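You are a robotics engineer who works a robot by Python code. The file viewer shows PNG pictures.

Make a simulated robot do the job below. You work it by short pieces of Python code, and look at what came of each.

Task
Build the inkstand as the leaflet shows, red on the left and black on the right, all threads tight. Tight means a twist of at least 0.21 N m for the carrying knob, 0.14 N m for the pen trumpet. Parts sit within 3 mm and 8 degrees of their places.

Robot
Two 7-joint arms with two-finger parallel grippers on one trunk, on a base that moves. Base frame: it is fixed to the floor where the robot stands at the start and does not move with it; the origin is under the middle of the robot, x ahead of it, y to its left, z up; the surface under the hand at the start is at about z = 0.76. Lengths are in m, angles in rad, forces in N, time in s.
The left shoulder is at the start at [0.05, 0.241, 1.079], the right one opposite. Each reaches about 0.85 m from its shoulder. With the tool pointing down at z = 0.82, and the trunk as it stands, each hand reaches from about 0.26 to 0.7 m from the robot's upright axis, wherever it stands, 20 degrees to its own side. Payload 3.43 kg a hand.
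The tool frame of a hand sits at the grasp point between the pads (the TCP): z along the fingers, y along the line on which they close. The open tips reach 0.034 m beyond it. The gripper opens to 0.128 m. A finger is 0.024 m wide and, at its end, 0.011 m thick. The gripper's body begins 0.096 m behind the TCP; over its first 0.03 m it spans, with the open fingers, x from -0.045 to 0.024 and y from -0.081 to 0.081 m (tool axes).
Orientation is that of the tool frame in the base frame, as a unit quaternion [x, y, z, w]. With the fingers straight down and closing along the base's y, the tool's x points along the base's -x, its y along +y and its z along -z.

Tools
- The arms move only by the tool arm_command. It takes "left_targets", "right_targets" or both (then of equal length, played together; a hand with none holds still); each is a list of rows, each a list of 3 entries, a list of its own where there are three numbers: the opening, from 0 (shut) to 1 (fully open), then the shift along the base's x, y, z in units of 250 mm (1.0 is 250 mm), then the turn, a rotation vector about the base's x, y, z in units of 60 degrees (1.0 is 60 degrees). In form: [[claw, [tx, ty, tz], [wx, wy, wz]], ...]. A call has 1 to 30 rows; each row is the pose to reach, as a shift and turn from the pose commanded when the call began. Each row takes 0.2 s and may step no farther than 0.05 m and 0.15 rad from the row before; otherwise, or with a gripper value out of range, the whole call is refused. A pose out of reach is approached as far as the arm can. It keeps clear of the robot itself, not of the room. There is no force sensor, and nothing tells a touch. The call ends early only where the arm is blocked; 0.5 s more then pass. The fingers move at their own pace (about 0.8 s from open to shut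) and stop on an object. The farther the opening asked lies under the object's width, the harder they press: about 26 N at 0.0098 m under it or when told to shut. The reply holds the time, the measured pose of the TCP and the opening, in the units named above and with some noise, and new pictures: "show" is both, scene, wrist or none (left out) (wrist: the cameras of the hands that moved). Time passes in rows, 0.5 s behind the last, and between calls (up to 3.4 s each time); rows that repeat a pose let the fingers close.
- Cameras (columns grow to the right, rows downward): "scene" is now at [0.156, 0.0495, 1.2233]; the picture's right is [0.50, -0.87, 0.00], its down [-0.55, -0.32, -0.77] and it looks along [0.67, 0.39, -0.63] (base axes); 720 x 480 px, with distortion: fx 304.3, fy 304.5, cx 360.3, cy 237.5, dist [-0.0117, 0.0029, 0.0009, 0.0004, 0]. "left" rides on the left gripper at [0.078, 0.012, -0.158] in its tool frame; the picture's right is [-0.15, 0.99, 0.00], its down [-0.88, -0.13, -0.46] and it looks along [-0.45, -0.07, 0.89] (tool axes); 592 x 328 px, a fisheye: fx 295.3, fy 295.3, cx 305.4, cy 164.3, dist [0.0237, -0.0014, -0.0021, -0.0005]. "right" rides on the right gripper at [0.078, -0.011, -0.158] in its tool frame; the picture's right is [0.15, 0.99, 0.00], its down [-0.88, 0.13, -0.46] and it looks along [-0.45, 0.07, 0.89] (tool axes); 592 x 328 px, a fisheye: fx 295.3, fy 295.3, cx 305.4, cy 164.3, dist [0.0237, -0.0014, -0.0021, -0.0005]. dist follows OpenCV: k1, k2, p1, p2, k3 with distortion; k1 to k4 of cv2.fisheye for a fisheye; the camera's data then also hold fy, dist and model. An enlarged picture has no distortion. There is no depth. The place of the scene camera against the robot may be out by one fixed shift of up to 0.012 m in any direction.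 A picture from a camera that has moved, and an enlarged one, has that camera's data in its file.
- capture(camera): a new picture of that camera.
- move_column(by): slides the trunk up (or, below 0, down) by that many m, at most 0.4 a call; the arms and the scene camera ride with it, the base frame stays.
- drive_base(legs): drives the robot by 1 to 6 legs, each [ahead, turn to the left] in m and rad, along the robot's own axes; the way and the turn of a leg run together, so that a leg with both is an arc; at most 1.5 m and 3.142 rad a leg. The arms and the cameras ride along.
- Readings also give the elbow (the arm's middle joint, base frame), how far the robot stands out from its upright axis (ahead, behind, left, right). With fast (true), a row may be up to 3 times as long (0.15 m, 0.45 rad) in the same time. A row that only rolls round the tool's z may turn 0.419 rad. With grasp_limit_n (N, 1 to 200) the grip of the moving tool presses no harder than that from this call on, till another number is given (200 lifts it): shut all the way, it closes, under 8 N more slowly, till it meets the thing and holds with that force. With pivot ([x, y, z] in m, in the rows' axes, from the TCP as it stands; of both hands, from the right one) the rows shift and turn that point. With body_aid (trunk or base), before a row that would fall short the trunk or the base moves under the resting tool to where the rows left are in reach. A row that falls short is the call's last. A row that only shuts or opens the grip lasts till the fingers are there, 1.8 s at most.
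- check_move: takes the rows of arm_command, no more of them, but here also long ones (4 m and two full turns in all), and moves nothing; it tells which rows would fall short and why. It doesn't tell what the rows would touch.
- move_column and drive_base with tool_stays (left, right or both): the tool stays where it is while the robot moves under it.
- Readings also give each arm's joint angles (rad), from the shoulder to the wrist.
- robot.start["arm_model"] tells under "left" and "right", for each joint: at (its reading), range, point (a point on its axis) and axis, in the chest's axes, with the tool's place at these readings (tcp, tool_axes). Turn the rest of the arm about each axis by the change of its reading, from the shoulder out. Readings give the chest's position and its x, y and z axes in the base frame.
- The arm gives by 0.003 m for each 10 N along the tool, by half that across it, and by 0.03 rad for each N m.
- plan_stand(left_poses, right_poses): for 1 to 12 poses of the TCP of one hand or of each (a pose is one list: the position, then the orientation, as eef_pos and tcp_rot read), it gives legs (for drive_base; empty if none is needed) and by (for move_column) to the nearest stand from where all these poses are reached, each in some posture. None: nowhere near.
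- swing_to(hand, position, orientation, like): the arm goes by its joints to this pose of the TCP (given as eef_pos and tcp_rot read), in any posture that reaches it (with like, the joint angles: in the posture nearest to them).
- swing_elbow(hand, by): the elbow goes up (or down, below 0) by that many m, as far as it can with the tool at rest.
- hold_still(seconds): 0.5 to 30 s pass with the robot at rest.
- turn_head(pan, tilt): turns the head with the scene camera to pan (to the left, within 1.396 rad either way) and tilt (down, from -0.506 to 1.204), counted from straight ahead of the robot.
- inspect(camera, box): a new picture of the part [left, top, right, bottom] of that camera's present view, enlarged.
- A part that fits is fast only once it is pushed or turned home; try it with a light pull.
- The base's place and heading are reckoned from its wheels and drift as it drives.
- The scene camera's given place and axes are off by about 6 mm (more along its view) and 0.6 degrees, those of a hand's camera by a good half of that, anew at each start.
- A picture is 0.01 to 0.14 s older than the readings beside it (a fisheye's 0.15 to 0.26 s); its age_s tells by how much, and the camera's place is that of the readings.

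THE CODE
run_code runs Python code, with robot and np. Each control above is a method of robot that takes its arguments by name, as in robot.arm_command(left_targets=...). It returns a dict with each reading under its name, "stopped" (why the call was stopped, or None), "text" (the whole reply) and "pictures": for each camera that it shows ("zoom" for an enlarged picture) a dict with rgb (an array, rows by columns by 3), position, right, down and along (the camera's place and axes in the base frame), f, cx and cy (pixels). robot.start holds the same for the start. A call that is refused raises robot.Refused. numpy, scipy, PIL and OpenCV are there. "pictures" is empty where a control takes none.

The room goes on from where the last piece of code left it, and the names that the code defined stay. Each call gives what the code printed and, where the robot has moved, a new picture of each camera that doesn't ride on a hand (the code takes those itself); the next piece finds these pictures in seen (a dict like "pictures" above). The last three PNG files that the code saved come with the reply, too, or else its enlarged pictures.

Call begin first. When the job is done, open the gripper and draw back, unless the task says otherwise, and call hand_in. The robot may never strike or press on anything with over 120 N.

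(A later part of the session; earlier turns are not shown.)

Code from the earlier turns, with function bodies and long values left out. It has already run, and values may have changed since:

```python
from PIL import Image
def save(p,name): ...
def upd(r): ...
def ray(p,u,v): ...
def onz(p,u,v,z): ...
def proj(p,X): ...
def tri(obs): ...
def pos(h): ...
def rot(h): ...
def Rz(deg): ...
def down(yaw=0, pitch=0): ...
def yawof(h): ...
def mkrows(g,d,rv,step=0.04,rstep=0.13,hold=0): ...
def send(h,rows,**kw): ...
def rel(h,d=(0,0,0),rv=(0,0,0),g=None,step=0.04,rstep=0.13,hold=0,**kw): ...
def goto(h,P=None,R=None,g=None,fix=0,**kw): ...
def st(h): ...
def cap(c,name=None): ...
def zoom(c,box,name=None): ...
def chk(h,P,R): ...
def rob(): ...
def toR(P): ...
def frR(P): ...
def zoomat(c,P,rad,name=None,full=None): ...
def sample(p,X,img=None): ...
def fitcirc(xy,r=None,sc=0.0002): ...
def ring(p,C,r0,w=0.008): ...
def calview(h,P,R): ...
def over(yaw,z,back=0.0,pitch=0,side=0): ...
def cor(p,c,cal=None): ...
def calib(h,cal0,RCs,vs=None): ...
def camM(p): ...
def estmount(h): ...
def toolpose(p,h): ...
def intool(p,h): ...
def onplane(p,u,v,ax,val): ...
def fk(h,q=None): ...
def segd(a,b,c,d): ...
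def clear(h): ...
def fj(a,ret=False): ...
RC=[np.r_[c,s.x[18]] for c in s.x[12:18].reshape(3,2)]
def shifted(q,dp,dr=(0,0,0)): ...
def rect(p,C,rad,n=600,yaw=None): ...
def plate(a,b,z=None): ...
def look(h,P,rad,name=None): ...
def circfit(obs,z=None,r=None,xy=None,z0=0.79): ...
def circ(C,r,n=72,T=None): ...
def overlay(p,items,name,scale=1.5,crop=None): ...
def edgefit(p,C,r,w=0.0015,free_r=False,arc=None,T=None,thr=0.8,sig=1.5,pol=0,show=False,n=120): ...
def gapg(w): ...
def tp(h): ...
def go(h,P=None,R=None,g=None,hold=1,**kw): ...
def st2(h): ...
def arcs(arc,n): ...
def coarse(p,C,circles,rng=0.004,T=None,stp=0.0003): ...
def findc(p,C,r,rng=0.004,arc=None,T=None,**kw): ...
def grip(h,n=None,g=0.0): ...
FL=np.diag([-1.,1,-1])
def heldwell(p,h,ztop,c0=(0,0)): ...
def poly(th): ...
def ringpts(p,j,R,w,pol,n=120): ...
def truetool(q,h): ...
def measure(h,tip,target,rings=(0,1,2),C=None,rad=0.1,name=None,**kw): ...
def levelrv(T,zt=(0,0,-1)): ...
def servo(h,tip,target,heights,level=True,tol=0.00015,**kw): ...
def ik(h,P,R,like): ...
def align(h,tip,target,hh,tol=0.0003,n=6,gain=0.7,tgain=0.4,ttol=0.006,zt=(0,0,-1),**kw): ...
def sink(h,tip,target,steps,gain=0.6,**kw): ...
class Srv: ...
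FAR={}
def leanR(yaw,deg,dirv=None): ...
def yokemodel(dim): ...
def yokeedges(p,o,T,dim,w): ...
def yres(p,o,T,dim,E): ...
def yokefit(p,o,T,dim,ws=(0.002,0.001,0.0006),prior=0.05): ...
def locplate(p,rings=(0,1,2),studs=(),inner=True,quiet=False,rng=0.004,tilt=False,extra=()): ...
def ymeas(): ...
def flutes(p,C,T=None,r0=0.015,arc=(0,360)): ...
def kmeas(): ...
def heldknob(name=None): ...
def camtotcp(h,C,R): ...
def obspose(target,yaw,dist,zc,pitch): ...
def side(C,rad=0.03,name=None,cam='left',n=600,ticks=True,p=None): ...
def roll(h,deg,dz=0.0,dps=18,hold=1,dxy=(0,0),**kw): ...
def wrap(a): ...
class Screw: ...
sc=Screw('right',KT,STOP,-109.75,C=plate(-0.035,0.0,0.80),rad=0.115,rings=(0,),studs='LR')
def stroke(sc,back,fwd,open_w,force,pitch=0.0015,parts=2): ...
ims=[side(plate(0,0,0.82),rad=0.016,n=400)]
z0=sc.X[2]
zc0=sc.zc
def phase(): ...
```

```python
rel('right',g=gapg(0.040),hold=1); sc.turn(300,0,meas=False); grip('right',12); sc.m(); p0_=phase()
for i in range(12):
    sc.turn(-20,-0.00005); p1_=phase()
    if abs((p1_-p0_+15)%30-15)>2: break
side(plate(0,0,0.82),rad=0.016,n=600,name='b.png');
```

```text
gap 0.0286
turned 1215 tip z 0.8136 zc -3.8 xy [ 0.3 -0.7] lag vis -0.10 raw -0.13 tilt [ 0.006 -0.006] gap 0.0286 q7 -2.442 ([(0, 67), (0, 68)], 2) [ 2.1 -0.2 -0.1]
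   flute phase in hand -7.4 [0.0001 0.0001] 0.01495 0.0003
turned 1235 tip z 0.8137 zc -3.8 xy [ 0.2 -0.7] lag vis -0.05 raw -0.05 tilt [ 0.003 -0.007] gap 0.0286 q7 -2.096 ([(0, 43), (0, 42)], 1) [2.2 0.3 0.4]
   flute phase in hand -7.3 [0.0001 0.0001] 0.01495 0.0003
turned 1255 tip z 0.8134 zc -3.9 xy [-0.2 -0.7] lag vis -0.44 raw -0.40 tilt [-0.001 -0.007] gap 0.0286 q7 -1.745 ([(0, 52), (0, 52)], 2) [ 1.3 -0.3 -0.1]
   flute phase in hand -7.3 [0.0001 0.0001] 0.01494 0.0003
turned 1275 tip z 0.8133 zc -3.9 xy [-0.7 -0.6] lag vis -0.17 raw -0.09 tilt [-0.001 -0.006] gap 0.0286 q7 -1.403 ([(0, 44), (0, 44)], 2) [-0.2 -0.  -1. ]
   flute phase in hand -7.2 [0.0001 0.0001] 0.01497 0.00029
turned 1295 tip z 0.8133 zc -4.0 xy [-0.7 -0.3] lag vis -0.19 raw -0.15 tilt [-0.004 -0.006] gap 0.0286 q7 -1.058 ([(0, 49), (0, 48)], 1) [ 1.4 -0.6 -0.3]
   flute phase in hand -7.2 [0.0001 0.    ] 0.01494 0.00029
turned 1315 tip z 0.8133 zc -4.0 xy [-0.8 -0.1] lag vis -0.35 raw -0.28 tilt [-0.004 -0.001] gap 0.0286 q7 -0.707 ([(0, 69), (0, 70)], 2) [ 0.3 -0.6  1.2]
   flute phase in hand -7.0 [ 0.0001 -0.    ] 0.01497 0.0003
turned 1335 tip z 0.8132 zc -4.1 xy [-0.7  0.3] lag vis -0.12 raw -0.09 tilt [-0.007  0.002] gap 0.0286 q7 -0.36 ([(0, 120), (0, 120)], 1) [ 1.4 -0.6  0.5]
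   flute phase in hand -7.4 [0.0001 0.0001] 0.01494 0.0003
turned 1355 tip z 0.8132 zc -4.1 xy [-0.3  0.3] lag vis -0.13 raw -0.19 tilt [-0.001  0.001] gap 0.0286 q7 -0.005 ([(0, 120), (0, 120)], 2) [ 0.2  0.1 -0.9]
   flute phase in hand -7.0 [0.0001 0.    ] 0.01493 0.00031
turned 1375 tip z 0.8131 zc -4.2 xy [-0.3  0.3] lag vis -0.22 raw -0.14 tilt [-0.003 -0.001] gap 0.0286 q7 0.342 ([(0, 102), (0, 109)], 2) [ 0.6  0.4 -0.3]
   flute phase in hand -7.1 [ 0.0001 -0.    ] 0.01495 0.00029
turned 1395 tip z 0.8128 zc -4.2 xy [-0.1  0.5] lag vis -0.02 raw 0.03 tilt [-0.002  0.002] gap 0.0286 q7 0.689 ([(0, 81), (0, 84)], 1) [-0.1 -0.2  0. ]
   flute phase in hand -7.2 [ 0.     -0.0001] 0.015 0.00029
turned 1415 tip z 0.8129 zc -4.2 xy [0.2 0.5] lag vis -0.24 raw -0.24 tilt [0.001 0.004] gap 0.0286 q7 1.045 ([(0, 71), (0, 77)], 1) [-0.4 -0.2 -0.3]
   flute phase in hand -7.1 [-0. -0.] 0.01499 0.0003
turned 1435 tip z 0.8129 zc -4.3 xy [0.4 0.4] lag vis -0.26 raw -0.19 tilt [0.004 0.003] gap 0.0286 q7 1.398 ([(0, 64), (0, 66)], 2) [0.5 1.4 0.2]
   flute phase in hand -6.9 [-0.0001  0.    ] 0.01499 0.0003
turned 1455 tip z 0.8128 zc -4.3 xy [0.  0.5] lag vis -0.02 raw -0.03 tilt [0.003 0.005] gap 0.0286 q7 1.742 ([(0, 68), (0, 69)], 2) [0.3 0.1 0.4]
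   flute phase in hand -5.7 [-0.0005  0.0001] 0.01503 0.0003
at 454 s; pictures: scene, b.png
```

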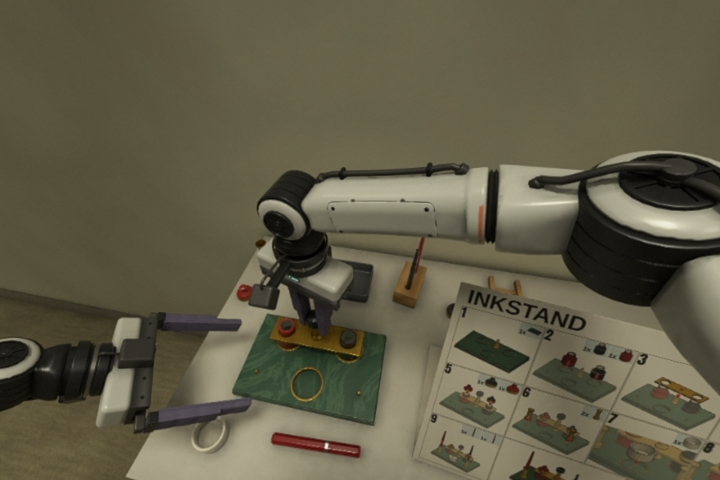

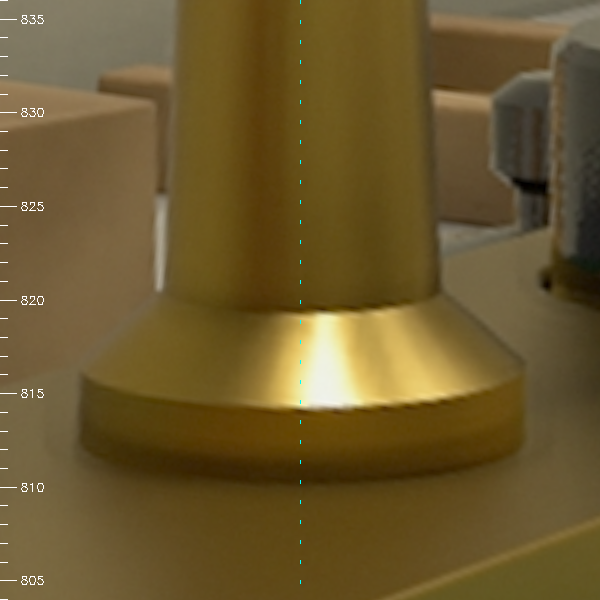

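```python
for i in range(4):
    sc.turn(-8,0); p1_=phase()
```

```text
turned 1463 tip z 0.8128 zc -4.3 xy [-0.2  0.6] lag vis -0.04 raw 0.08 tilt [0.006 0.007] gap 0.0288 q7 1.887 ([(0, 70), (0, 73)], 2) [-0.3 -0.7 -1.3]
   flute phase in hand -4.1 [-0.0009  0.0001] 0.01499 0.0003
turned 1471 tip z 0.8126 zc -4.3 xy [-0.7  1. ] lag vis -0.09 raw -0.03 tilt [0.007 0.004] gap 0.0292 q7 2.03 ([(0, 67), (0, 75)], 2) [ 0.8  0.4 -0.1]
   flute phase in hand -1.3 [-0.0016  0.0001] 0.01498 0.00029
turned 1479 tip z 0.8128 zc -4.3 xy [-1.8  1.5] lag vis 0.07 raw 0.11 tilt [0.006 0.004] gap 0.0294 q7 2.166 ([(0, 73), (0, 79)], 2) [ 0.9  0.7 -0.3]
   flute phase in hand -9.4 [-0.0006 -0.0002] 0.01609 0.00041
turned 1487 tip z 0.8130 zc -4.3 xy [-0.6  1.1] lag vis 0.12 raw 0.16 tilt [0.006 0.003] gap 0.0291 q7 2.3 ([(0, 76), (0, 84)], 1) [ 0.6 -0.   1.4]
   flute phase in hand 13.1 [-0.0017  0.0001] 0.01497 0.00031
at 461 s; pictures: scene, 1083_zoom.png, 1087_zoom.png, 1091_zoom.png
```

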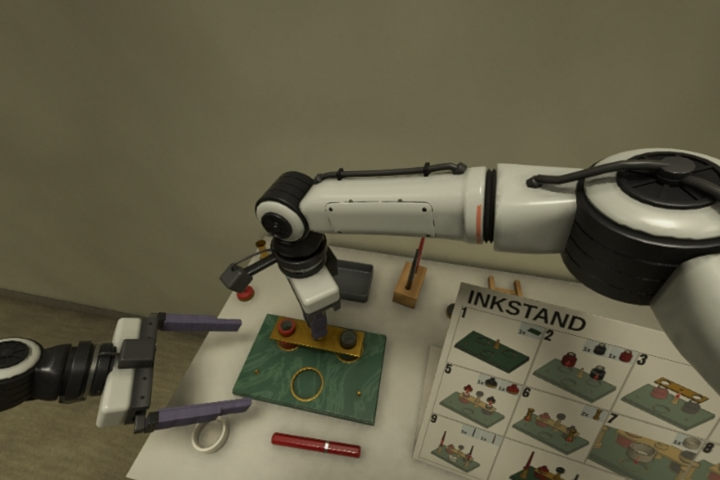

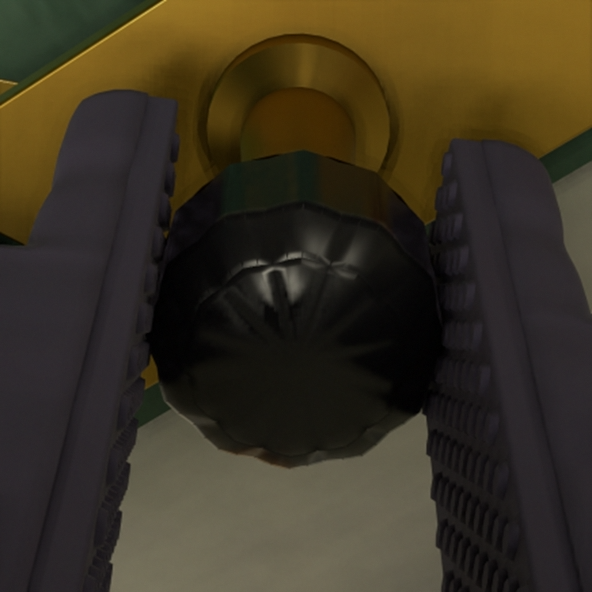

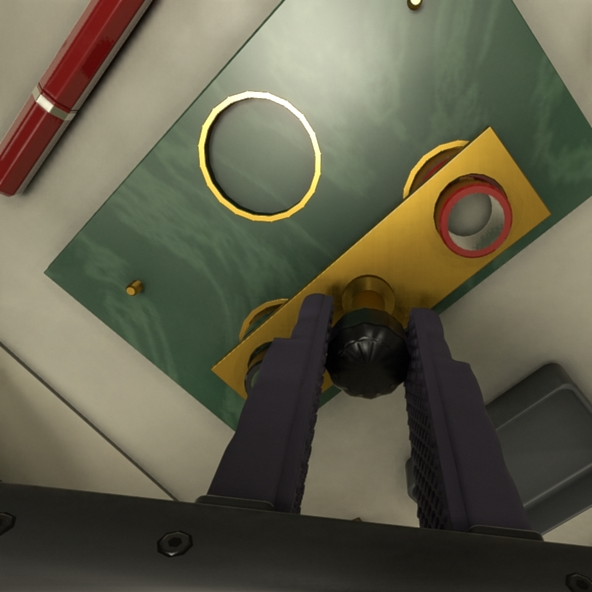

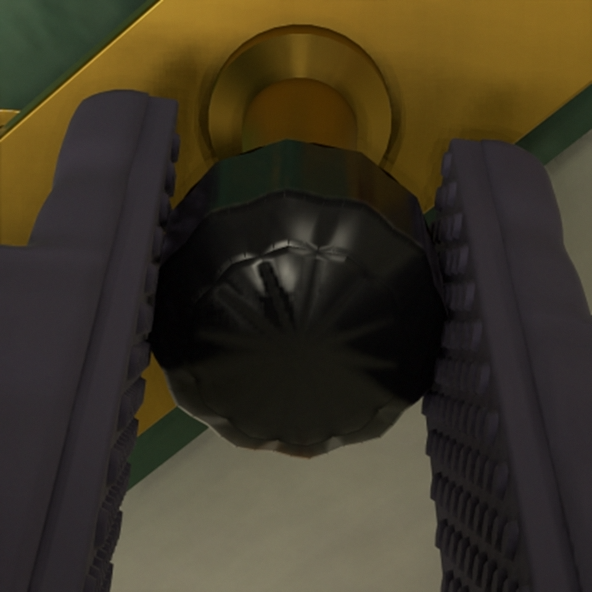

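```python
def phase():
    o,T=tp('right'); p=look('right',o+T[:,2]*0.012,0.03); q=intool(p,'right')
    c0=coarse(q,[0,0,0.0083],[(0,0.015,None)],0.003,FL)
    c=flutes(q,c0,T=FL); c=flutes(q,c[0],T=FL); print('   flute phase in hand',c[2],c[0][:2],c[1],c[3]); return c[2]
rel('right',g=gapg(0.040),hold=1); sc.m(); sc.turn(165,0); sc.turn(-8,0); sc.turn(-7,0); phase()
grip('right',20); sc.m(); phase()
for i in range(6):
    sc.turn(-6,0); phase()
```

```text
turned 1487 tip z 0.8123 zc -4.3 xy [-0.5  0.4] lag vis -0.15 raw -0.14 tilt [0.007 0.001] gap 0.0403 q7 2.306 ([(0, 78), (0, 81)], 1) [ 0.8  0.2 -0. ]
turned 1487 tip z 0.8127 zc -4.3 xy [-0.6 -0.6] lag vis -0.30 raw -0.41 tilt [-0.003 -0.004] gap 0.0403 q7 -0.581 ([(0, 68), (0, 68)], 2) [ 0.3  0.1 -0. ]
turned 1487 tip z 0.8124 zc -4.3 xy [-1.  -0.4] lag vis -0.26 raw -0.17 tilt [-0.004 -0.004] gap 0.0403 q7 -0.443 ([(0, 82), (0, 82)], 2) [ 0.2 -1.4 -0.9]
turned 1487 tip z 0.8128 zc -4.3 xy [-1.3 -0.7] lag vis -0.12 raw -0.08 tilt [-0.004 -0.003] gap 0.0403 q7 -0.321 ([(0, 103), (0, 105)], 1) [ 0.3  0.  -0.6]
   flute phase in hand 12.9 [-0.0003 -0.0011] 0.015 0.0003
gap 0.0291
turned 1487 tip z 0.8127 zc -4.3 xy [-0.4 -0.1] lag vis -0.10 raw -0.01 tilt [ 0.    -0.002] gap 0.0291 q7 -0.319 ([(0, 120), (0, 120)], 1) [-0.3  0.1  0.5]
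   flute phase in hand 12.8 [-0.0003  0.0001] 0.01501 0.00028
turned 1493 tip z 0.8126 zc -4.3 xy [-0.5  0.4] lag vis 0.11 raw 0.14 tilt [-0.002  0.002] gap 0.0285 q7 -0.22 ([(0, 120), (0, 120)], 1) [ 0.2  0.9 -0.3]
   flute phase in hand -11.4 [-0.      0.0001] 0.01499 0.0003
turned 1499 tip z 0.8126 zc -4.3 xy [-0.5 -0.2] lag vis 0.01 raw -0.03 tilt [-0.003  0.002] gap 0.0282 q7 -0.115 ([(0, 120), (0, 120)], 1) [-0.6  0.  -0.3]
   flute phase in hand -7.4 [-0.0007  0.0001] 0.01497 0.0003
turned 1505 tip z 0.8126 zc -4.3 xy [-0.4  0.2] lag vis 0.59 raw 0.50 tilt [-0.     0.002] gap 0.0282 q7 -0.016 ([(0, 119), (0, 120)], 1) [-0.6 -0.2 -0.2]
   flute phase in hand -6.8 [-0.0006  0.0001] 0.01497 0.00032
turned 1511 tip z 0.8125 zc -4.3 xy [-0.4  0.2] lag vis 0.20 raw 0.19 tilt [-0.002  0.003] gap 0.0284 q7 0.096 ([(0, 116), (0, 120)], 2) [ 0.6 -0.3  0.7]
   flute phase in hand -6.0 [-0.0005  0.    ] 0.01495 0.00031
turned 1517 tip z 0.8124 zc -4.3 xy [-0.5 -0. ] lag vis 0.16 raw 0.13 tilt [-0.004  0.003] gap 0.0283 q7 0.199 ([(0, 109), (0, 119)], 2) [-0.6 -0.6 -0.3]
   flute phase in hand -5.1 [-0.0006  0.0001] 0.01496 0.00031
turned 1523 tip z 0.8123 zc -4.3 xy [-0.3  0.1] lag vis 0.25 raw 0.20 tilt [-0.003  0.004] gap 0.0284 q7 0.305 ([(0, 107), (0, 111)], 2) [ 0.4 -0.1  0.2]
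   flute phase in hand -4.6 [-0.0007  0.    ] 0.01494 0.00031
at 482 s; pictures: scene, 1160_zoom.png, 1164_zoom.png, 1168_zoom.png
```

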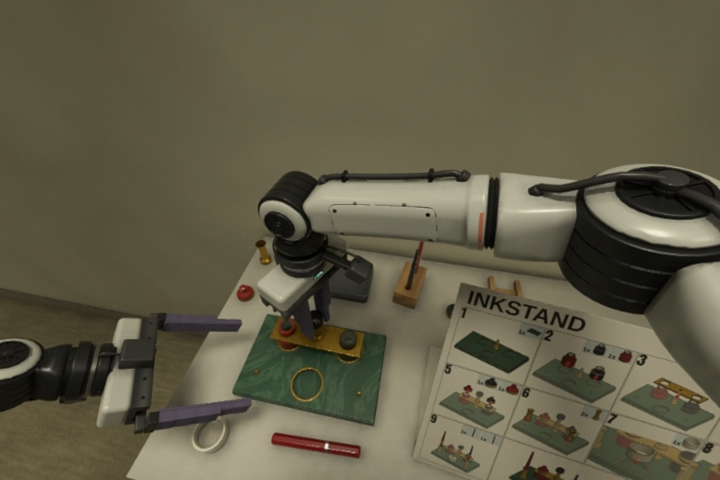

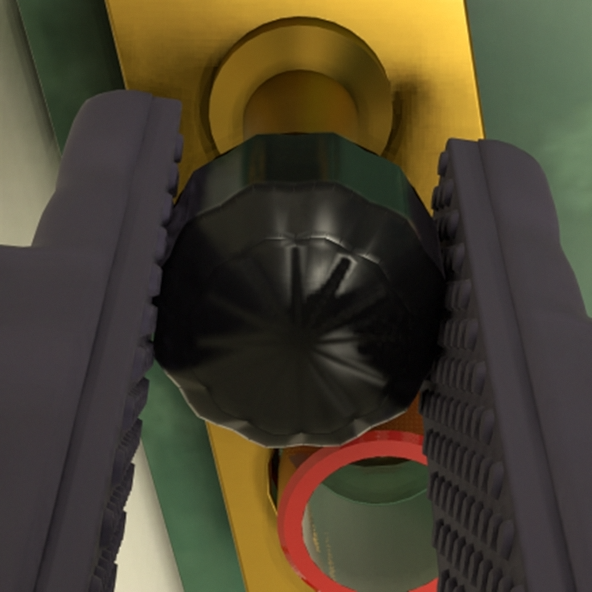

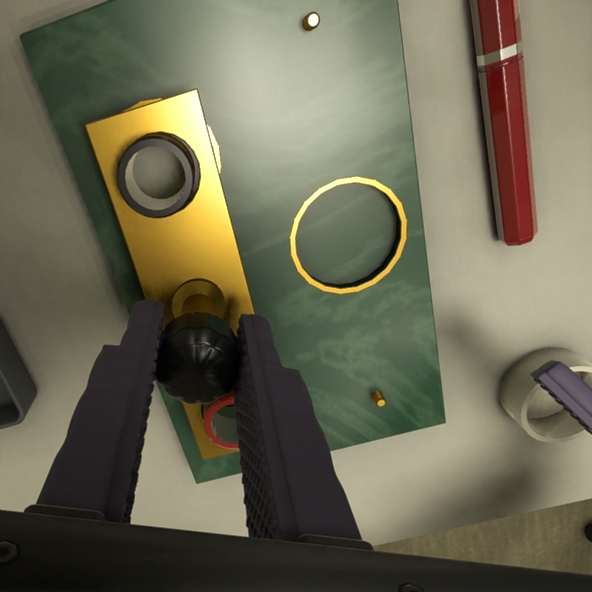

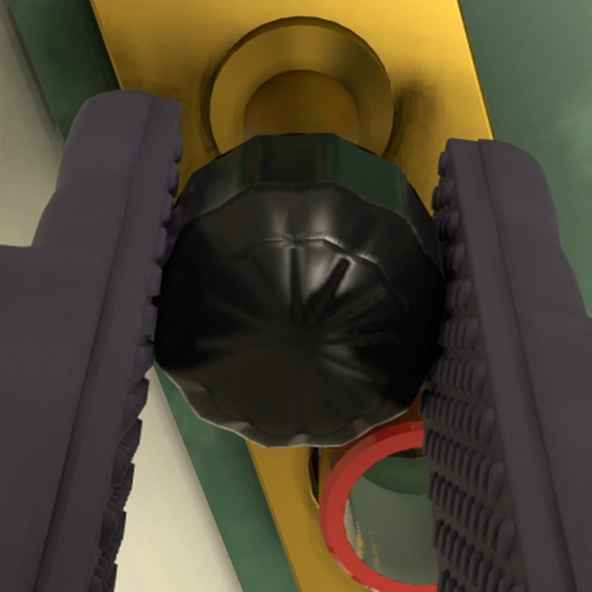

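```python
pp=-4.6
for i in range(8):
    sc.turn(-5,0); p1_=phase()
    if (p1_-pp+10)%30-10>3.5: break
    pp=p1_
```

```text
turned 1528 tip z 0.8123 zc -4.3 xy [-0.5  0.1] lag vis 0.34 raw 0.22 tilt [-0.003  0.005] gap 0.0284 q7 0.391 ([(0, 103), (0, 109)], 2) [ 0.3 -1.2  0.4]
   flute phase in hand -3.8 [-0.0008  0.0001] 0.01498 0.00029
turned 1533 tip z 0.8126 zc -4.3 xy [-0.6 -0.2] lag vis 0.43 raw 0.36 tilt [-0.002  0.001] gap 0.0286 q7 0.475 ([(0, 95), (0, 98)], 1) [0.6 0.8 0.3]
   flute phase in hand -2.5 [-0.001  0.   ] 0.015 0.0003
turned 1538 tip z 0.8124 zc -4.3 xy [-0.6 -0.4] lag vis 0.29 raw 0.27 tilt [-0.     0.002] gap 0.0288 q7 0.565 ([(0, 93), (0, 93)], 1) [ 0.7 -1.4 -0.5]
   flute phase in hand 0.1 [-0.0012 -0.    ] 0.015 0.0003
turned 1543 tip z 0.8126 zc -4.3 xy [-0.3  0.1] lag vis 0.50 raw 0.54 tilt [0.001 0.   ] gap 0.0292 q7 0.649 ([(0, 82), (0, 85)], 1) [0.3 0.4 0.2]
   flute phase in hand 4.6 [-0.0008 -0.    ] 0.01501 0.0003
at 488 s; pictures: scene, 1193_zoom.png, 1197_zoom.png, 1201_zoom.png
```

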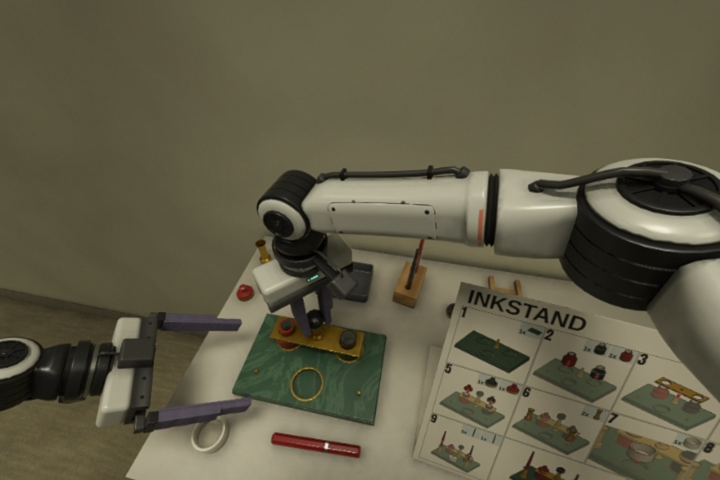

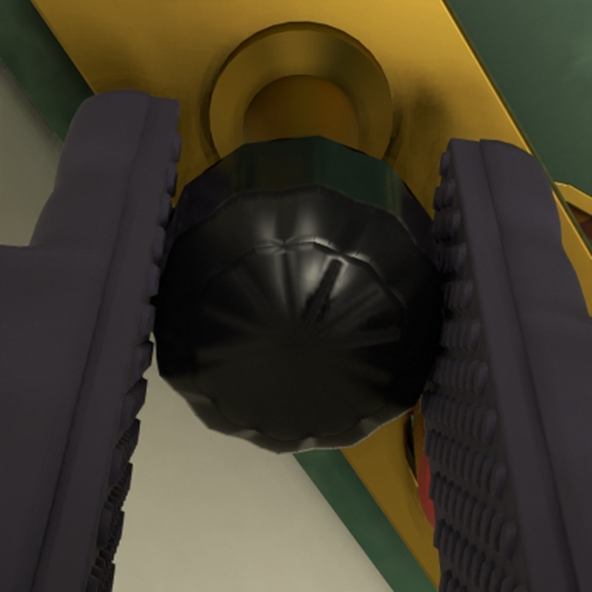

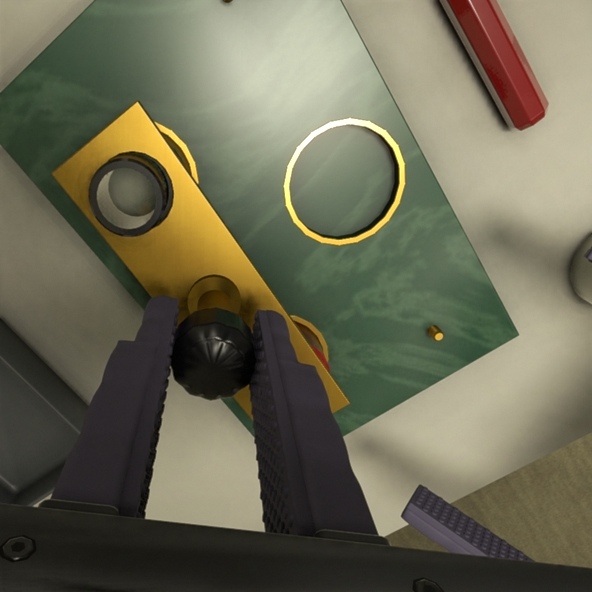

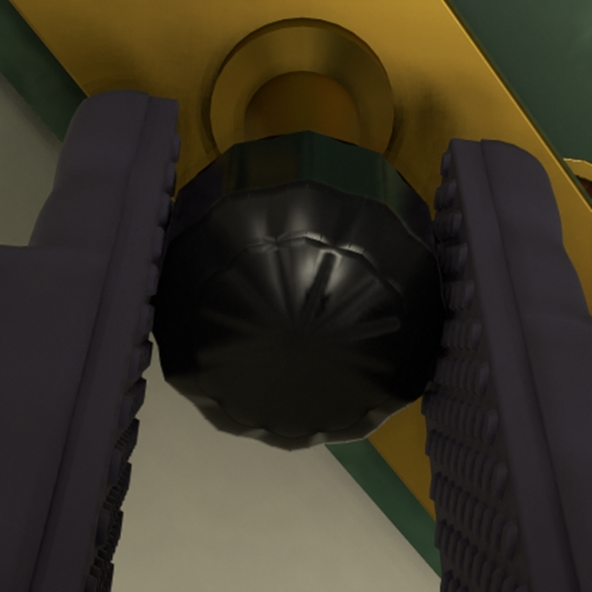

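```python
rel('right',g=gapg(0.042),hold=1); sc.m(); phase()
side(plate(0,0,0.83),rad=0.06,name='b.png');
rel('right',[0,0,0.08],step=0.02)
go('right',plate(0,0,1.10),down(103),step=0.03,g=gapg(0.05)); print(clear('right'))
BL=FAR['blid'].copy()
go('right',[BL[0]+0.005,BL[1]-0.03,1.10],down(103),step=0.03); print(clear('right'))
r=upd(robot.swing_elbow(hand='right',by=0.04)); st2('right'); print(clear('right'))
b1=look('right',[*BL[:2],0.80],0.15,'a.png')
```

```text
turned 1543 tip z 0.8123 zc -4.3 xy [-1.2 -0.3] lag vis -0.11 raw -0.12 tilt [-0.001  0.002] gap 0.0421 q7 0.663 ([(0, 88), (0, 88)], 1) [0.6 0.2 0.4]
   flute phase in hand 5.1 [-0.0016 -0.0005] 0.01501 0.0003
{'upper': np.float64(0.274), 'fore': np.float64(0.275), 'hand': np.float64(0.22), 'elbow': [0.525, 0.109, 1.286]}
{'upper': np.float64(0.252), 'fore': np.float64(0.252), 'hand': np.float64(0.157), 'elbow': [0.571, -0.101, 1.268]}
right t 496.9 cam-tcp [0.7252 0.1454 1.0992] read [0.7247 0.1465 1.1003] fk [0.7252 0.1455 1.0988] yaw 102.96 z [-0.0009 -0.0047] gap 0.0503 q [1.981, 0.44, -1.787, 1.288, 1.934, -1.648, -0.756]
{'upper': np.float64(0.287), 'fore': np.float64(0.292), 'hand': np.float64(0.157), 'elbow': [0.558, -0.101, 1.306]}
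at 497 s; pictures: scene, b.png, a.png
```

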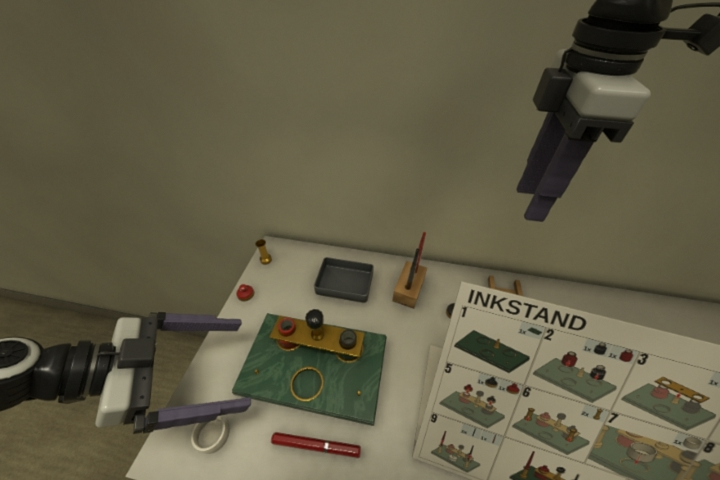

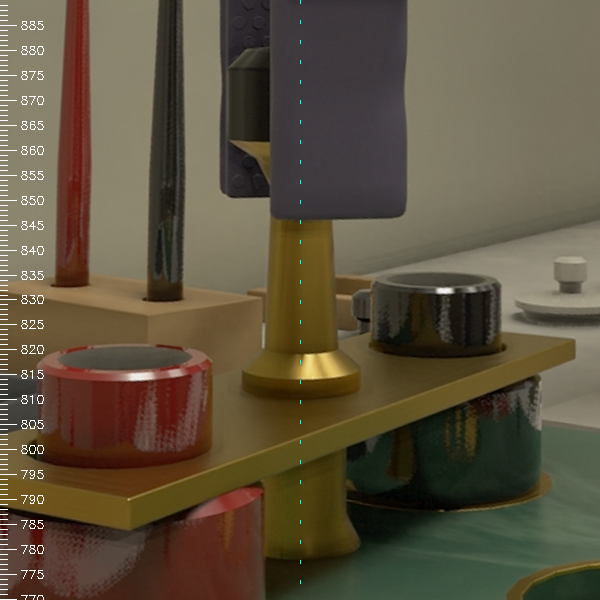

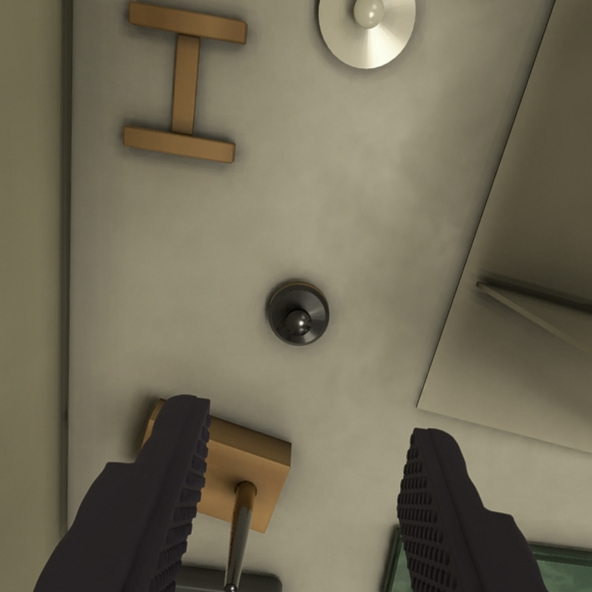

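```python
go('right',[BL[0],BL[1]-0.005,0.97],down(103),step=0.025); print(clear('right'))
go('right',[BL[0]+0.013,BL[1]-0.055,0.87],down(103,20),step=0.025); st2('right'); print(clear('right'))
b2=look('right',[*BL[:2],0.775],0.035,'a.png')
go('right',[BL[0],BL[1],0.86],down(103),step=0.02); st2('right'); print(clear('right'))
b3=look('right',[*BL[:2],0.775],0.035,'b.png')
```

```text
{'upper': np.float64(0.235), 'fore': np.float64(0.214), 'hand': np.float64(0.133), 'elbow': [0.576, -0.086, 1.252]}
right t 500.7 cam-tcp [0.7333 0.1216 0.8715] read [0.7333 0.1225 0.8708] fk [0.7338 0.1214 0.8702] yaw 102.99 z [-0.0735  0.3333] gap 0.0503 q [1.508, 0.695, -1.803, 1.375, 1.881, -1.089, -1.007]
{'upper': np.float64(0.168), 'fore': np.float64(0.121), 'hand': np.float64(0.148), 'elbow': [0.558, -0.172, 1.174]}
right t 502.3 cam-tcp [0.7189 0.1773 0.8597] read [0.7181 0.1757 0.8581] fk [0.7186 0.1755 0.8573] yaw 102.85 z [-0.0041  0.0053] gap 0.0503 q [1.595, 0.36, -1.953, 1.304, 1.703, -1.216, -0.661]
{'upper': np.float64(0.177), 'fore': np.float64(0.133), 'hand': np.float64(0.133), 'elbow': [0.583, -0.073, 1.195]}
at 503 s; pictures: scene, a.png, b.png
```

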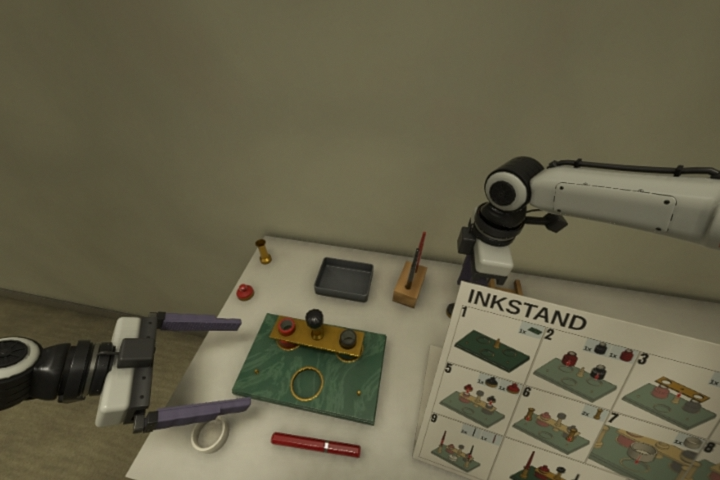

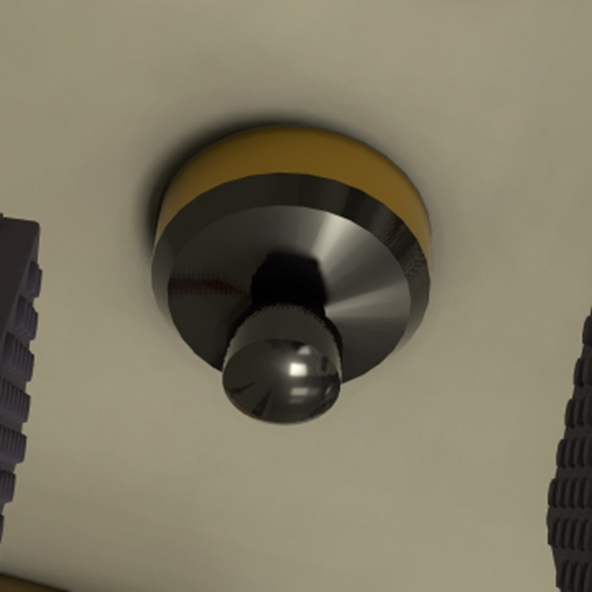

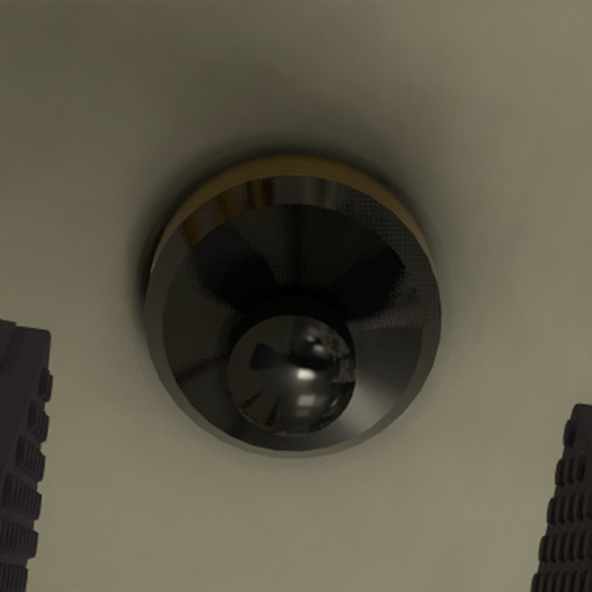

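```python
l1=circfit([(b2,[(151,272),(431,285),(290,173),(200,364),(385,360)]),(b3,[(144,315),(441,318),(292,176),(290,458)])],z0=0.768); print('skirt top',l1)
print('skirt bottom',circfit([(b2,[(290,126)]),(b3,[(292,156)])],r=l1[0][3],xy=l1[0],z0=0.76))
l2=circfit([(b2,[(167,288),(411,298),(288,206)]),(b3,[(163,325),(422,328),(292,204),(292,450)])],z0=0.772); print('cone base',l2)
l3=circfit([(b2,[(222,380),(341,385),(282,339),(280,424)]),(b3,[(227,376),(356,377),(291,315),(291,436)])],z0=0.787); print('knob top edge',l3)
print('knob bottom',circfit([(b2,[(285,303)]),(b3,[(292,296)])],r=l3[0][3],xy=l3[0],z0=0.78))
L1=l1[0]
overlay(b2,[circ(L1,L1[3]),circ(l2[0],l2[0][3]),circ(l3[0],l3[0][3])],'a.png');
```

```text
skirt top (array([0.7181, 0.1832, 0.7663, 0.0188]), 0.67)
skirt bottom (array([0.7181, 0.1832, 0.7563, 0.0188]), 0.39)
cone base (array([0.7179, 0.1831, 0.7695, 0.0162]), 0.28)
knob top edge (array([0.7178, 0.1833, 0.7849, 0.0076]), 0.26)
knob bottom (array([0.7178, 0.1833, 0.7782, 0.0076]), 0.01)
at 503 s; pictures: a.png
```

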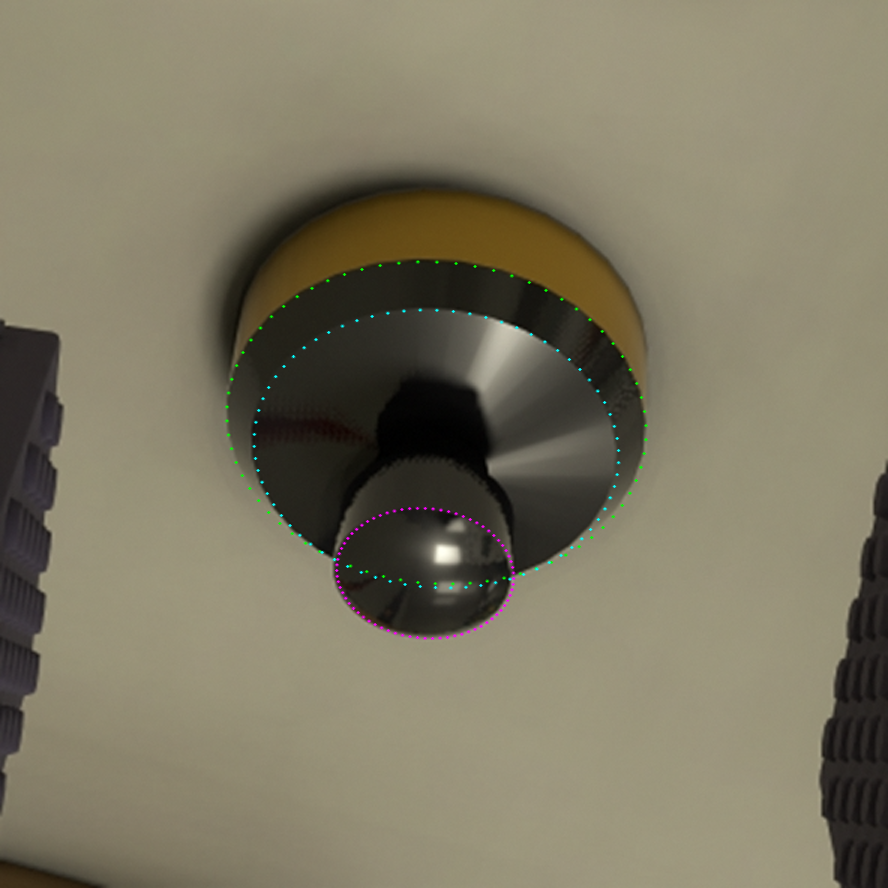

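```python
ZT=0.7585
def lidmeas(h,C):
    def f():
        p=look(h,[*C[:2],0.775],0.035); o,T=toolpose(p,h); ya=np.degrees(np.arctan2(T[1,0],T[0,0]))
        c=coarse(p,[*C[:2],ZT+0.010],[(0,0.0187,(ya-80,ya+80)),(0.0032,0.0161,(ya-80,ya+80)),(0.0186,0.0076,None)],0.004)
        a=edgefit(p,c,0.0187,w=0.0008,arc=(ya-100,ya+100),free_r=True)
        e=np.r_[(a[0]-(o+T[:,2]*0.03))[:2],ZT+0.019+0.034-o[2]]
        print('err',(e*1000).round(2),'tool z',T[:2,2],a); f.a=a; return e,T,p
    return f
rel('right',g=gapg(0.034))
sv=Srv('right',[0,0,0.03],np.zeros(3),meas=lidmeas('right',L1)); sv.m(); sv.to(0.022); sv.to(0.008); sv.to(0.0); st2('right'); print(clear('right'))
a=sv.meas.a; overlay(sv.q,[circ(a[0],a[1]),circ(a[0]+[0,0,0.0186],0.0076),circ(a[0]+[0,0,-0.01],0.0187)],'a.png');
```

```text
err [ -0.57   4.17 -48.44] tool z [-0.0046  0.007 ] (array([0.718 , 0.1823, 0.7685]), 0.0186, '62/66')
err [ -0.18  -2.38 -20.76] tool z [-0.0006  0.0006] (array([0.7173, 0.1811, 0.7685]), 0.01851, '62/66')
err [ 0.54 -0.57 -6.18] tool z [-0.     -0.0015] (array([0.7191, 0.1798, 0.7685]), 0.01839, '58/66')
err [ 0.46 -0.39 -0.05] tool z [-0.0001 -0.0006] (array([0.7184, 0.1818, 0.7685]), 0.01848, '54/66')
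right t 508.2 cam-tcp [0.7179 0.1822 0.8116] read [0.7188 0.181  0.8119] fk [0.7179 0.181  0.8113] yaw 102.90 z [-0.0001 -0.0006] gap 0.034 q [1.501, 0.316, -1.965, 1.229, 1.651, -1.157, -0.668]
{'upper': np.float64(0.149), 'fore': np.float64(0.101), 'hand': np.float64(0.132), 'elbow': [0.582, -0.059, 1.167]}
at 508 s; pictures: scene, a.png
```

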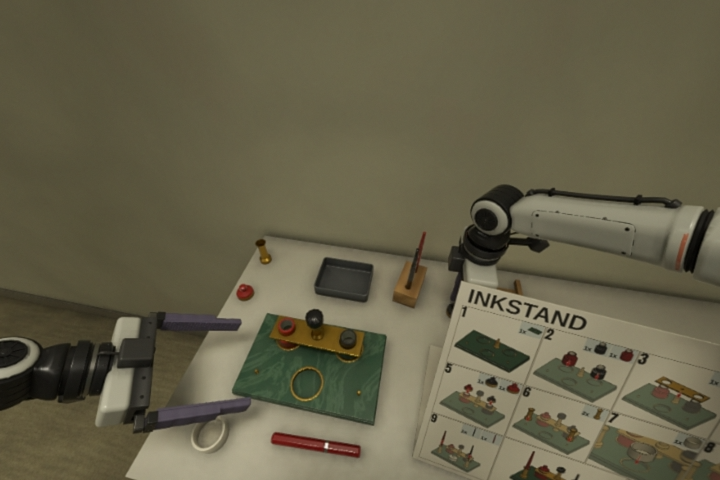

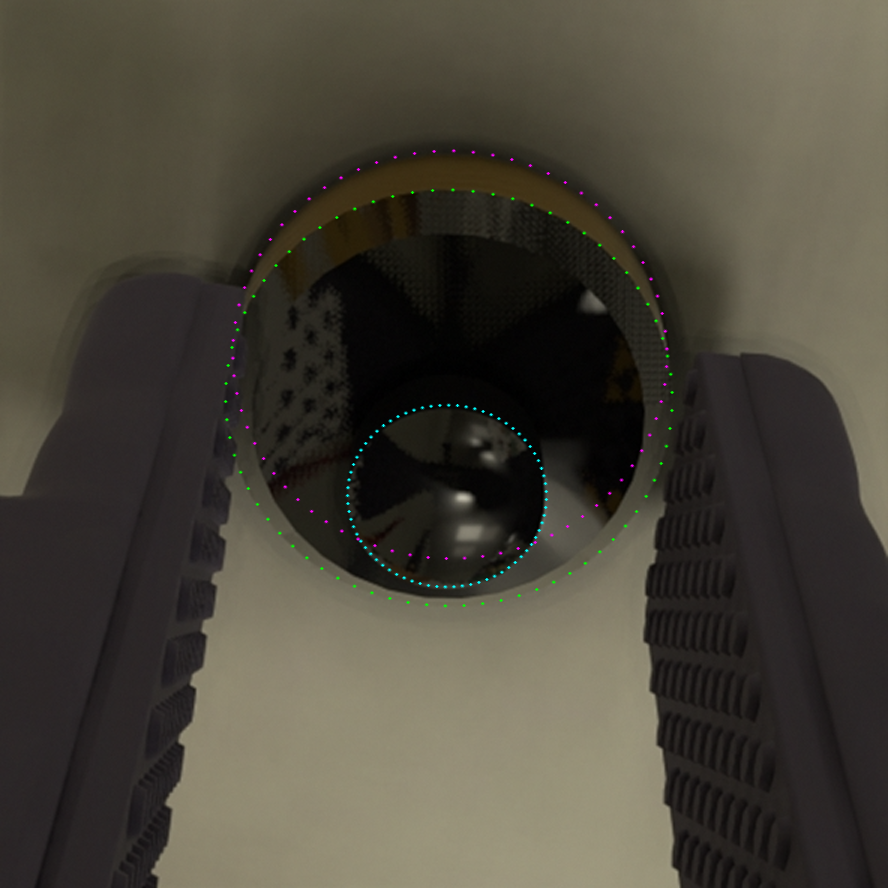

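```python
def heldlid(h,zb=0.0531,name=None):
    o,T=tp(h); p=look(h,o+T[:,2]*0.04,0.032); q=intool(p,h)
    c=coarse(q,[0,0,zb-0.010],[(0,0.0185,(110,250)),(0.0032,0.016,(110,250)),(-0.010,0.0185,(130,230))],0.003,FL)
    a=edgefit(q,c,0.0185,w=0.0007,arc=(105,255),T=FL); b=edgefit(q,a[0]+[0,0,0.01],0.0185,w=0.0009,arc=(115,245),T=FL)
    k=edgefit(q,a[0]-[0,0,0.0186],0.0076,w=0.0009,T=FL,thr=0.2)
    print('skirt top',a,'bottom',b,'knob',k)
    if name: overlay(q,[circ(a[0],a[1]),circ(b[0],b[1]),circ(k[0] if k else a[0],0.0076)],name)
    return a[0],b[0]
grip('right',12); heldlid('right')
rel('right',[0,0,0.03],step=0.01); heldlid('right')
go('right',[0.725,0.17,1.12],down(103),step=0.03); print(clear('right'))
go('right',plate(0.0,-0.058,1.12),down(103),step=0.03); print(clear('right'))
go('right',plate(0.0,-0.05776,0.915),down(103),step=0.03); st2('right'); print(clear('right'))
la,lb=heldlid('right',name='a.png')
side(plate(0,-0.05776,0.85),rad=0.04,name='b.png');
```

```text
gap 0.0138
skirt top (array([0.0002, 0.0002, 0.0431]), 0.0185, '43/50') bottom (array([-0.    ,  0.0001,  0.0531]), 0.0185, '42/43') knob (array([-0.0001,  0.    ,  0.0245]), 0.0076, '92/120')
skirt top (array([0.0002, 0.0001, 0.0431]), 0.0185, '43/50') bottom (array([0.0003, 0.0002, 0.0531]), 0.0185, '42/43') knob (array([-0.0001,  0.    ,  0.0245]), 0.0076, '91/120')
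{'upper': np.float64(0.291), 'fore': np.float64(0.297), 'hand': np.float64(0.169), 'elbow': [0.56, -0.077, 1.312]}
{'upper': np.float64(0.315), 'fore': np.float64(0.328), 'hand': np.float64(0.176), 'elbow': [0.532, 0.046, 1.341]}
right t 519.0 cam-tcp [0.5492 0.3497 0.9133] read [0.5492 0.3485 0.9136] fk [0.5492 0.3488 0.9125] yaw 102.89 z [ 0.0013 -0.006 ] gap 0.0138 q [1.765, -0.101, -1.943, 1.433, 1.831, -1.225, -0.126]
{'upper': np.float64(0.231), 'fore': np.float64(0.171), 'hand': np.float64(0.147), 'elbow': [0.558, 0.067, 1.247]}
skirt top (array([0.0002, 0.0001, 0.0431]), 0.0185, '41/50') bottom (array([0.0003, 0.0001, 0.0531]), 0.0185, '41/43') knob (array([-0.0001,  0.    ,  0.0245]), 0.0076, '95/120')
at 519 s; pictures: scene, a.png, b.png
```

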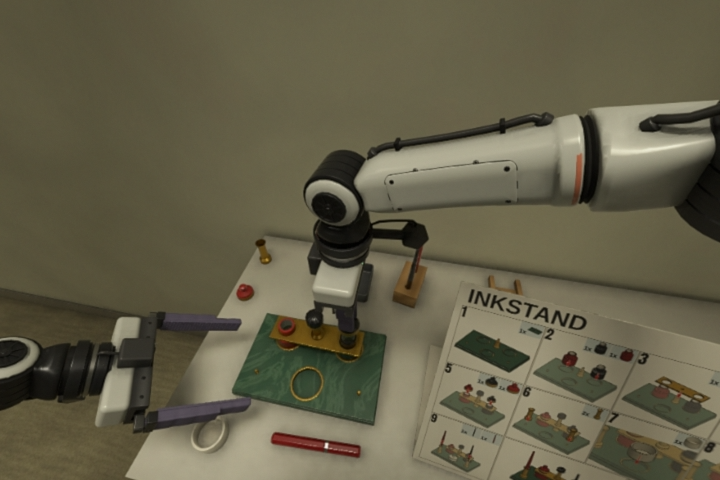

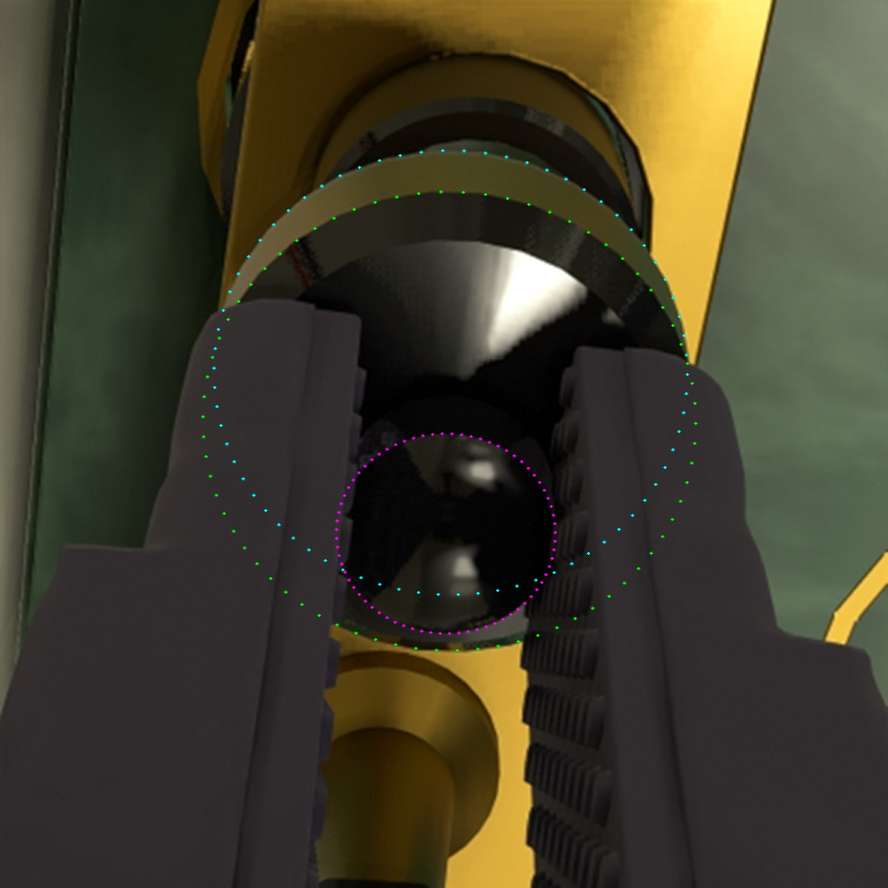

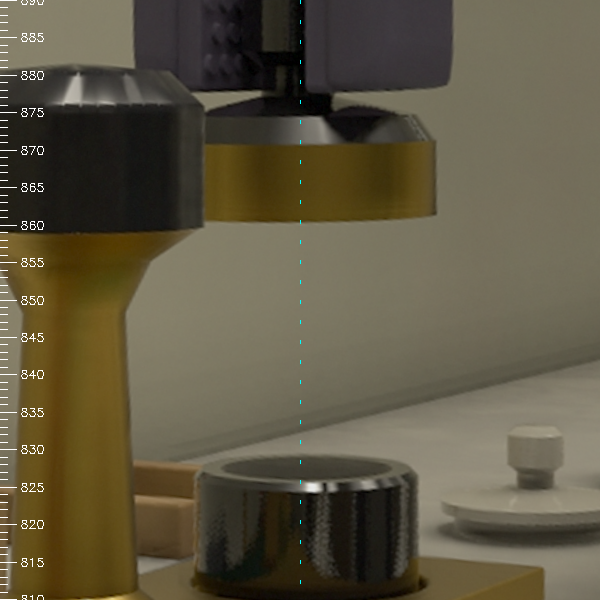

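```python
o=findc(sc.q,[*RC[2][:2],0.8275],0.01148,free_r=True); print(o,(o[0]-RC[2])*1000)
NB=o[0].copy()
kw=dict(C=plate(-0.035,-0.04,0.80),rad=0.095,rings=(0,),studs='LR',quiet=True)
sv=Srv('right',[0.0002,0.0001,0.0531],NB,**kw); sv.m(); sv.to(0.015); sv.to(0.006); sv.to(0.002)
print(sv.q['info']); side(plate(0,-0.05776,0.83),rad=0.03,name='b.png'); save(sv.q,'a.png')
```

```text
(array([0.5475, 0.349 , 0.8275]), 0.01147, '109/120') [-0.5455  0.0786 45.0937]
tip [0.5491 0.3487 0.8595] err(mm) [ -1.5799   0.3601 -31.9626] tool z [ 0.0016 -0.0066] yaw 102.87
tip [0.5478 0.3481 0.8441] err(mm) [ -0.3297   0.8791 -16.6392] tool z [-0.0015  0.0001] yaw 102.89
tip [0.5475 0.3493 0.8341] err(mm) [-0.0113 -0.2713 -6.6086] tool z [-0.0017  0.0005] yaw 102.90
tip [0.5474 0.3494 0.8301] err(mm) [ 0.069  -0.3355 -2.6386] tool z [-0.002  -0.0006] yaw 102.91
([(0, 87), (0, 88)], 1)
at 523 s; pictures: scene, b.png, a.png
```

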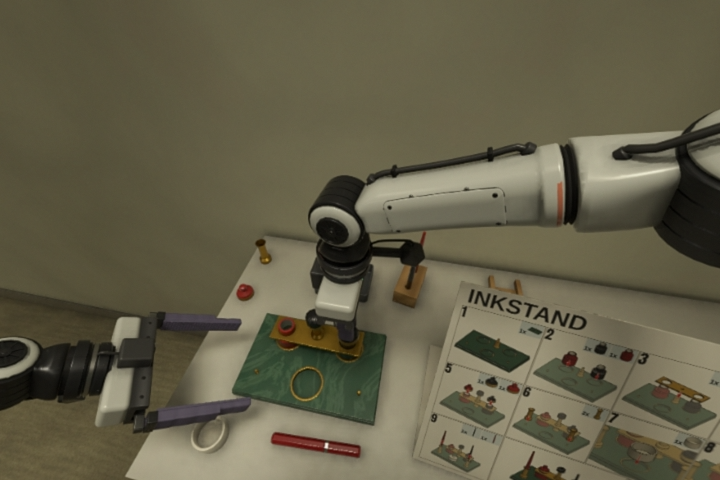

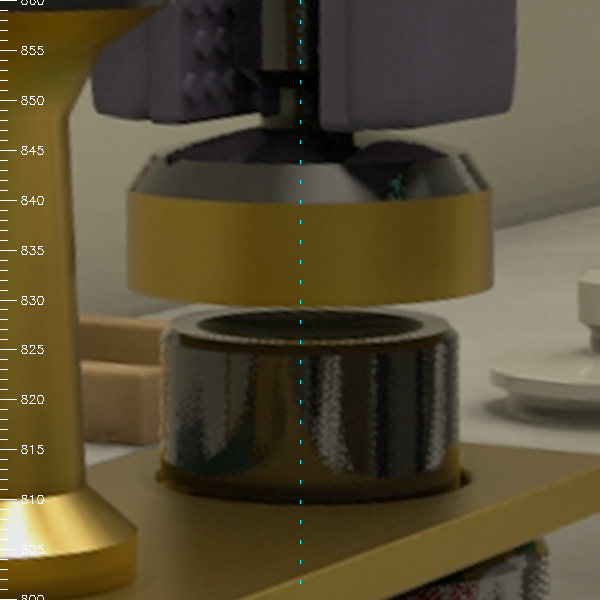

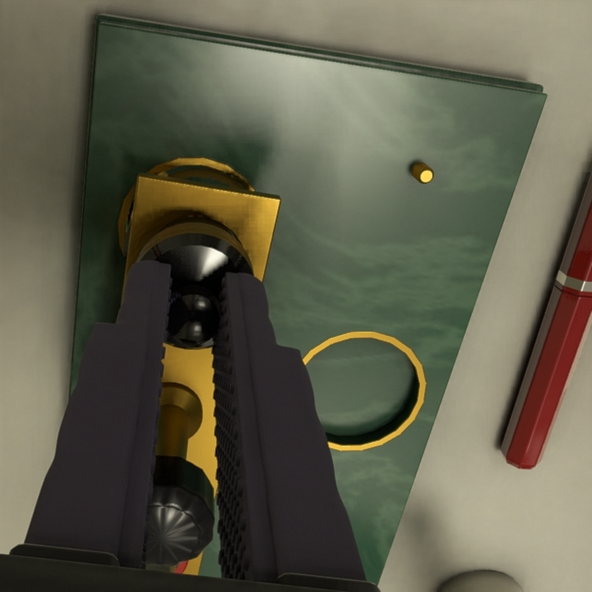

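```python
c=sv.sink([0.003,0.003,0.002,0.002,0.002,0.0015,0.0015]); heldlid('right')
side(plate(0,-0.05776,0.83),rad=0.03,name='b.png');
```

```text
tip [0.5473 0.3493 0.8275] err(mm) [ 0.1373 -0.2785  0.0397] tool z [-0.0013  0.0005] yaw 102.91
tip [0.5471 0.3494 0.8247] err(mm) [ 0.3494 -0.338   2.842 ] tool z [-0.002   0.0016] yaw 102.89
tip [0.5472 0.3492 0.8228] err(mm) [ 0.3143 -0.2183  4.6579] tool z [-0.0028  0.0052] yaw 102.90
tip [0.5472 0.3491 0.821 ] err(mm) [ 0.2899 -0.1074  6.4537] tool z [-0.004  0.006] yaw 102.88
tip [0.5473 0.3492 0.8182] err(mm) [ 0.197  -0.1862  9.2513] tool z [-0.0018  0.0012] yaw 102.90
tip [0.5472 0.3492 0.8171] err(mm) [ 0.2751 -0.1918 10.3845] tool z [-0.0006  0.0011] yaw 102.90
tip [0.5469 0.3497 0.8168] err(mm) [ 0.5477 -0.6776 10.6518] tool z [-0.0008  0.0012] yaw 102.92
contact
skirt top (array([0.0002, 0.0001, 0.0431]), 0.0185, '43/50') bottom (array([0.0003, 0.0002, 0.0531]), 0.0185, '35/43') knob (array([-0.0001,  0.0001,  0.0245]), 0.0076, '90/120')
at 531 s; pictures: scene, b.png
```

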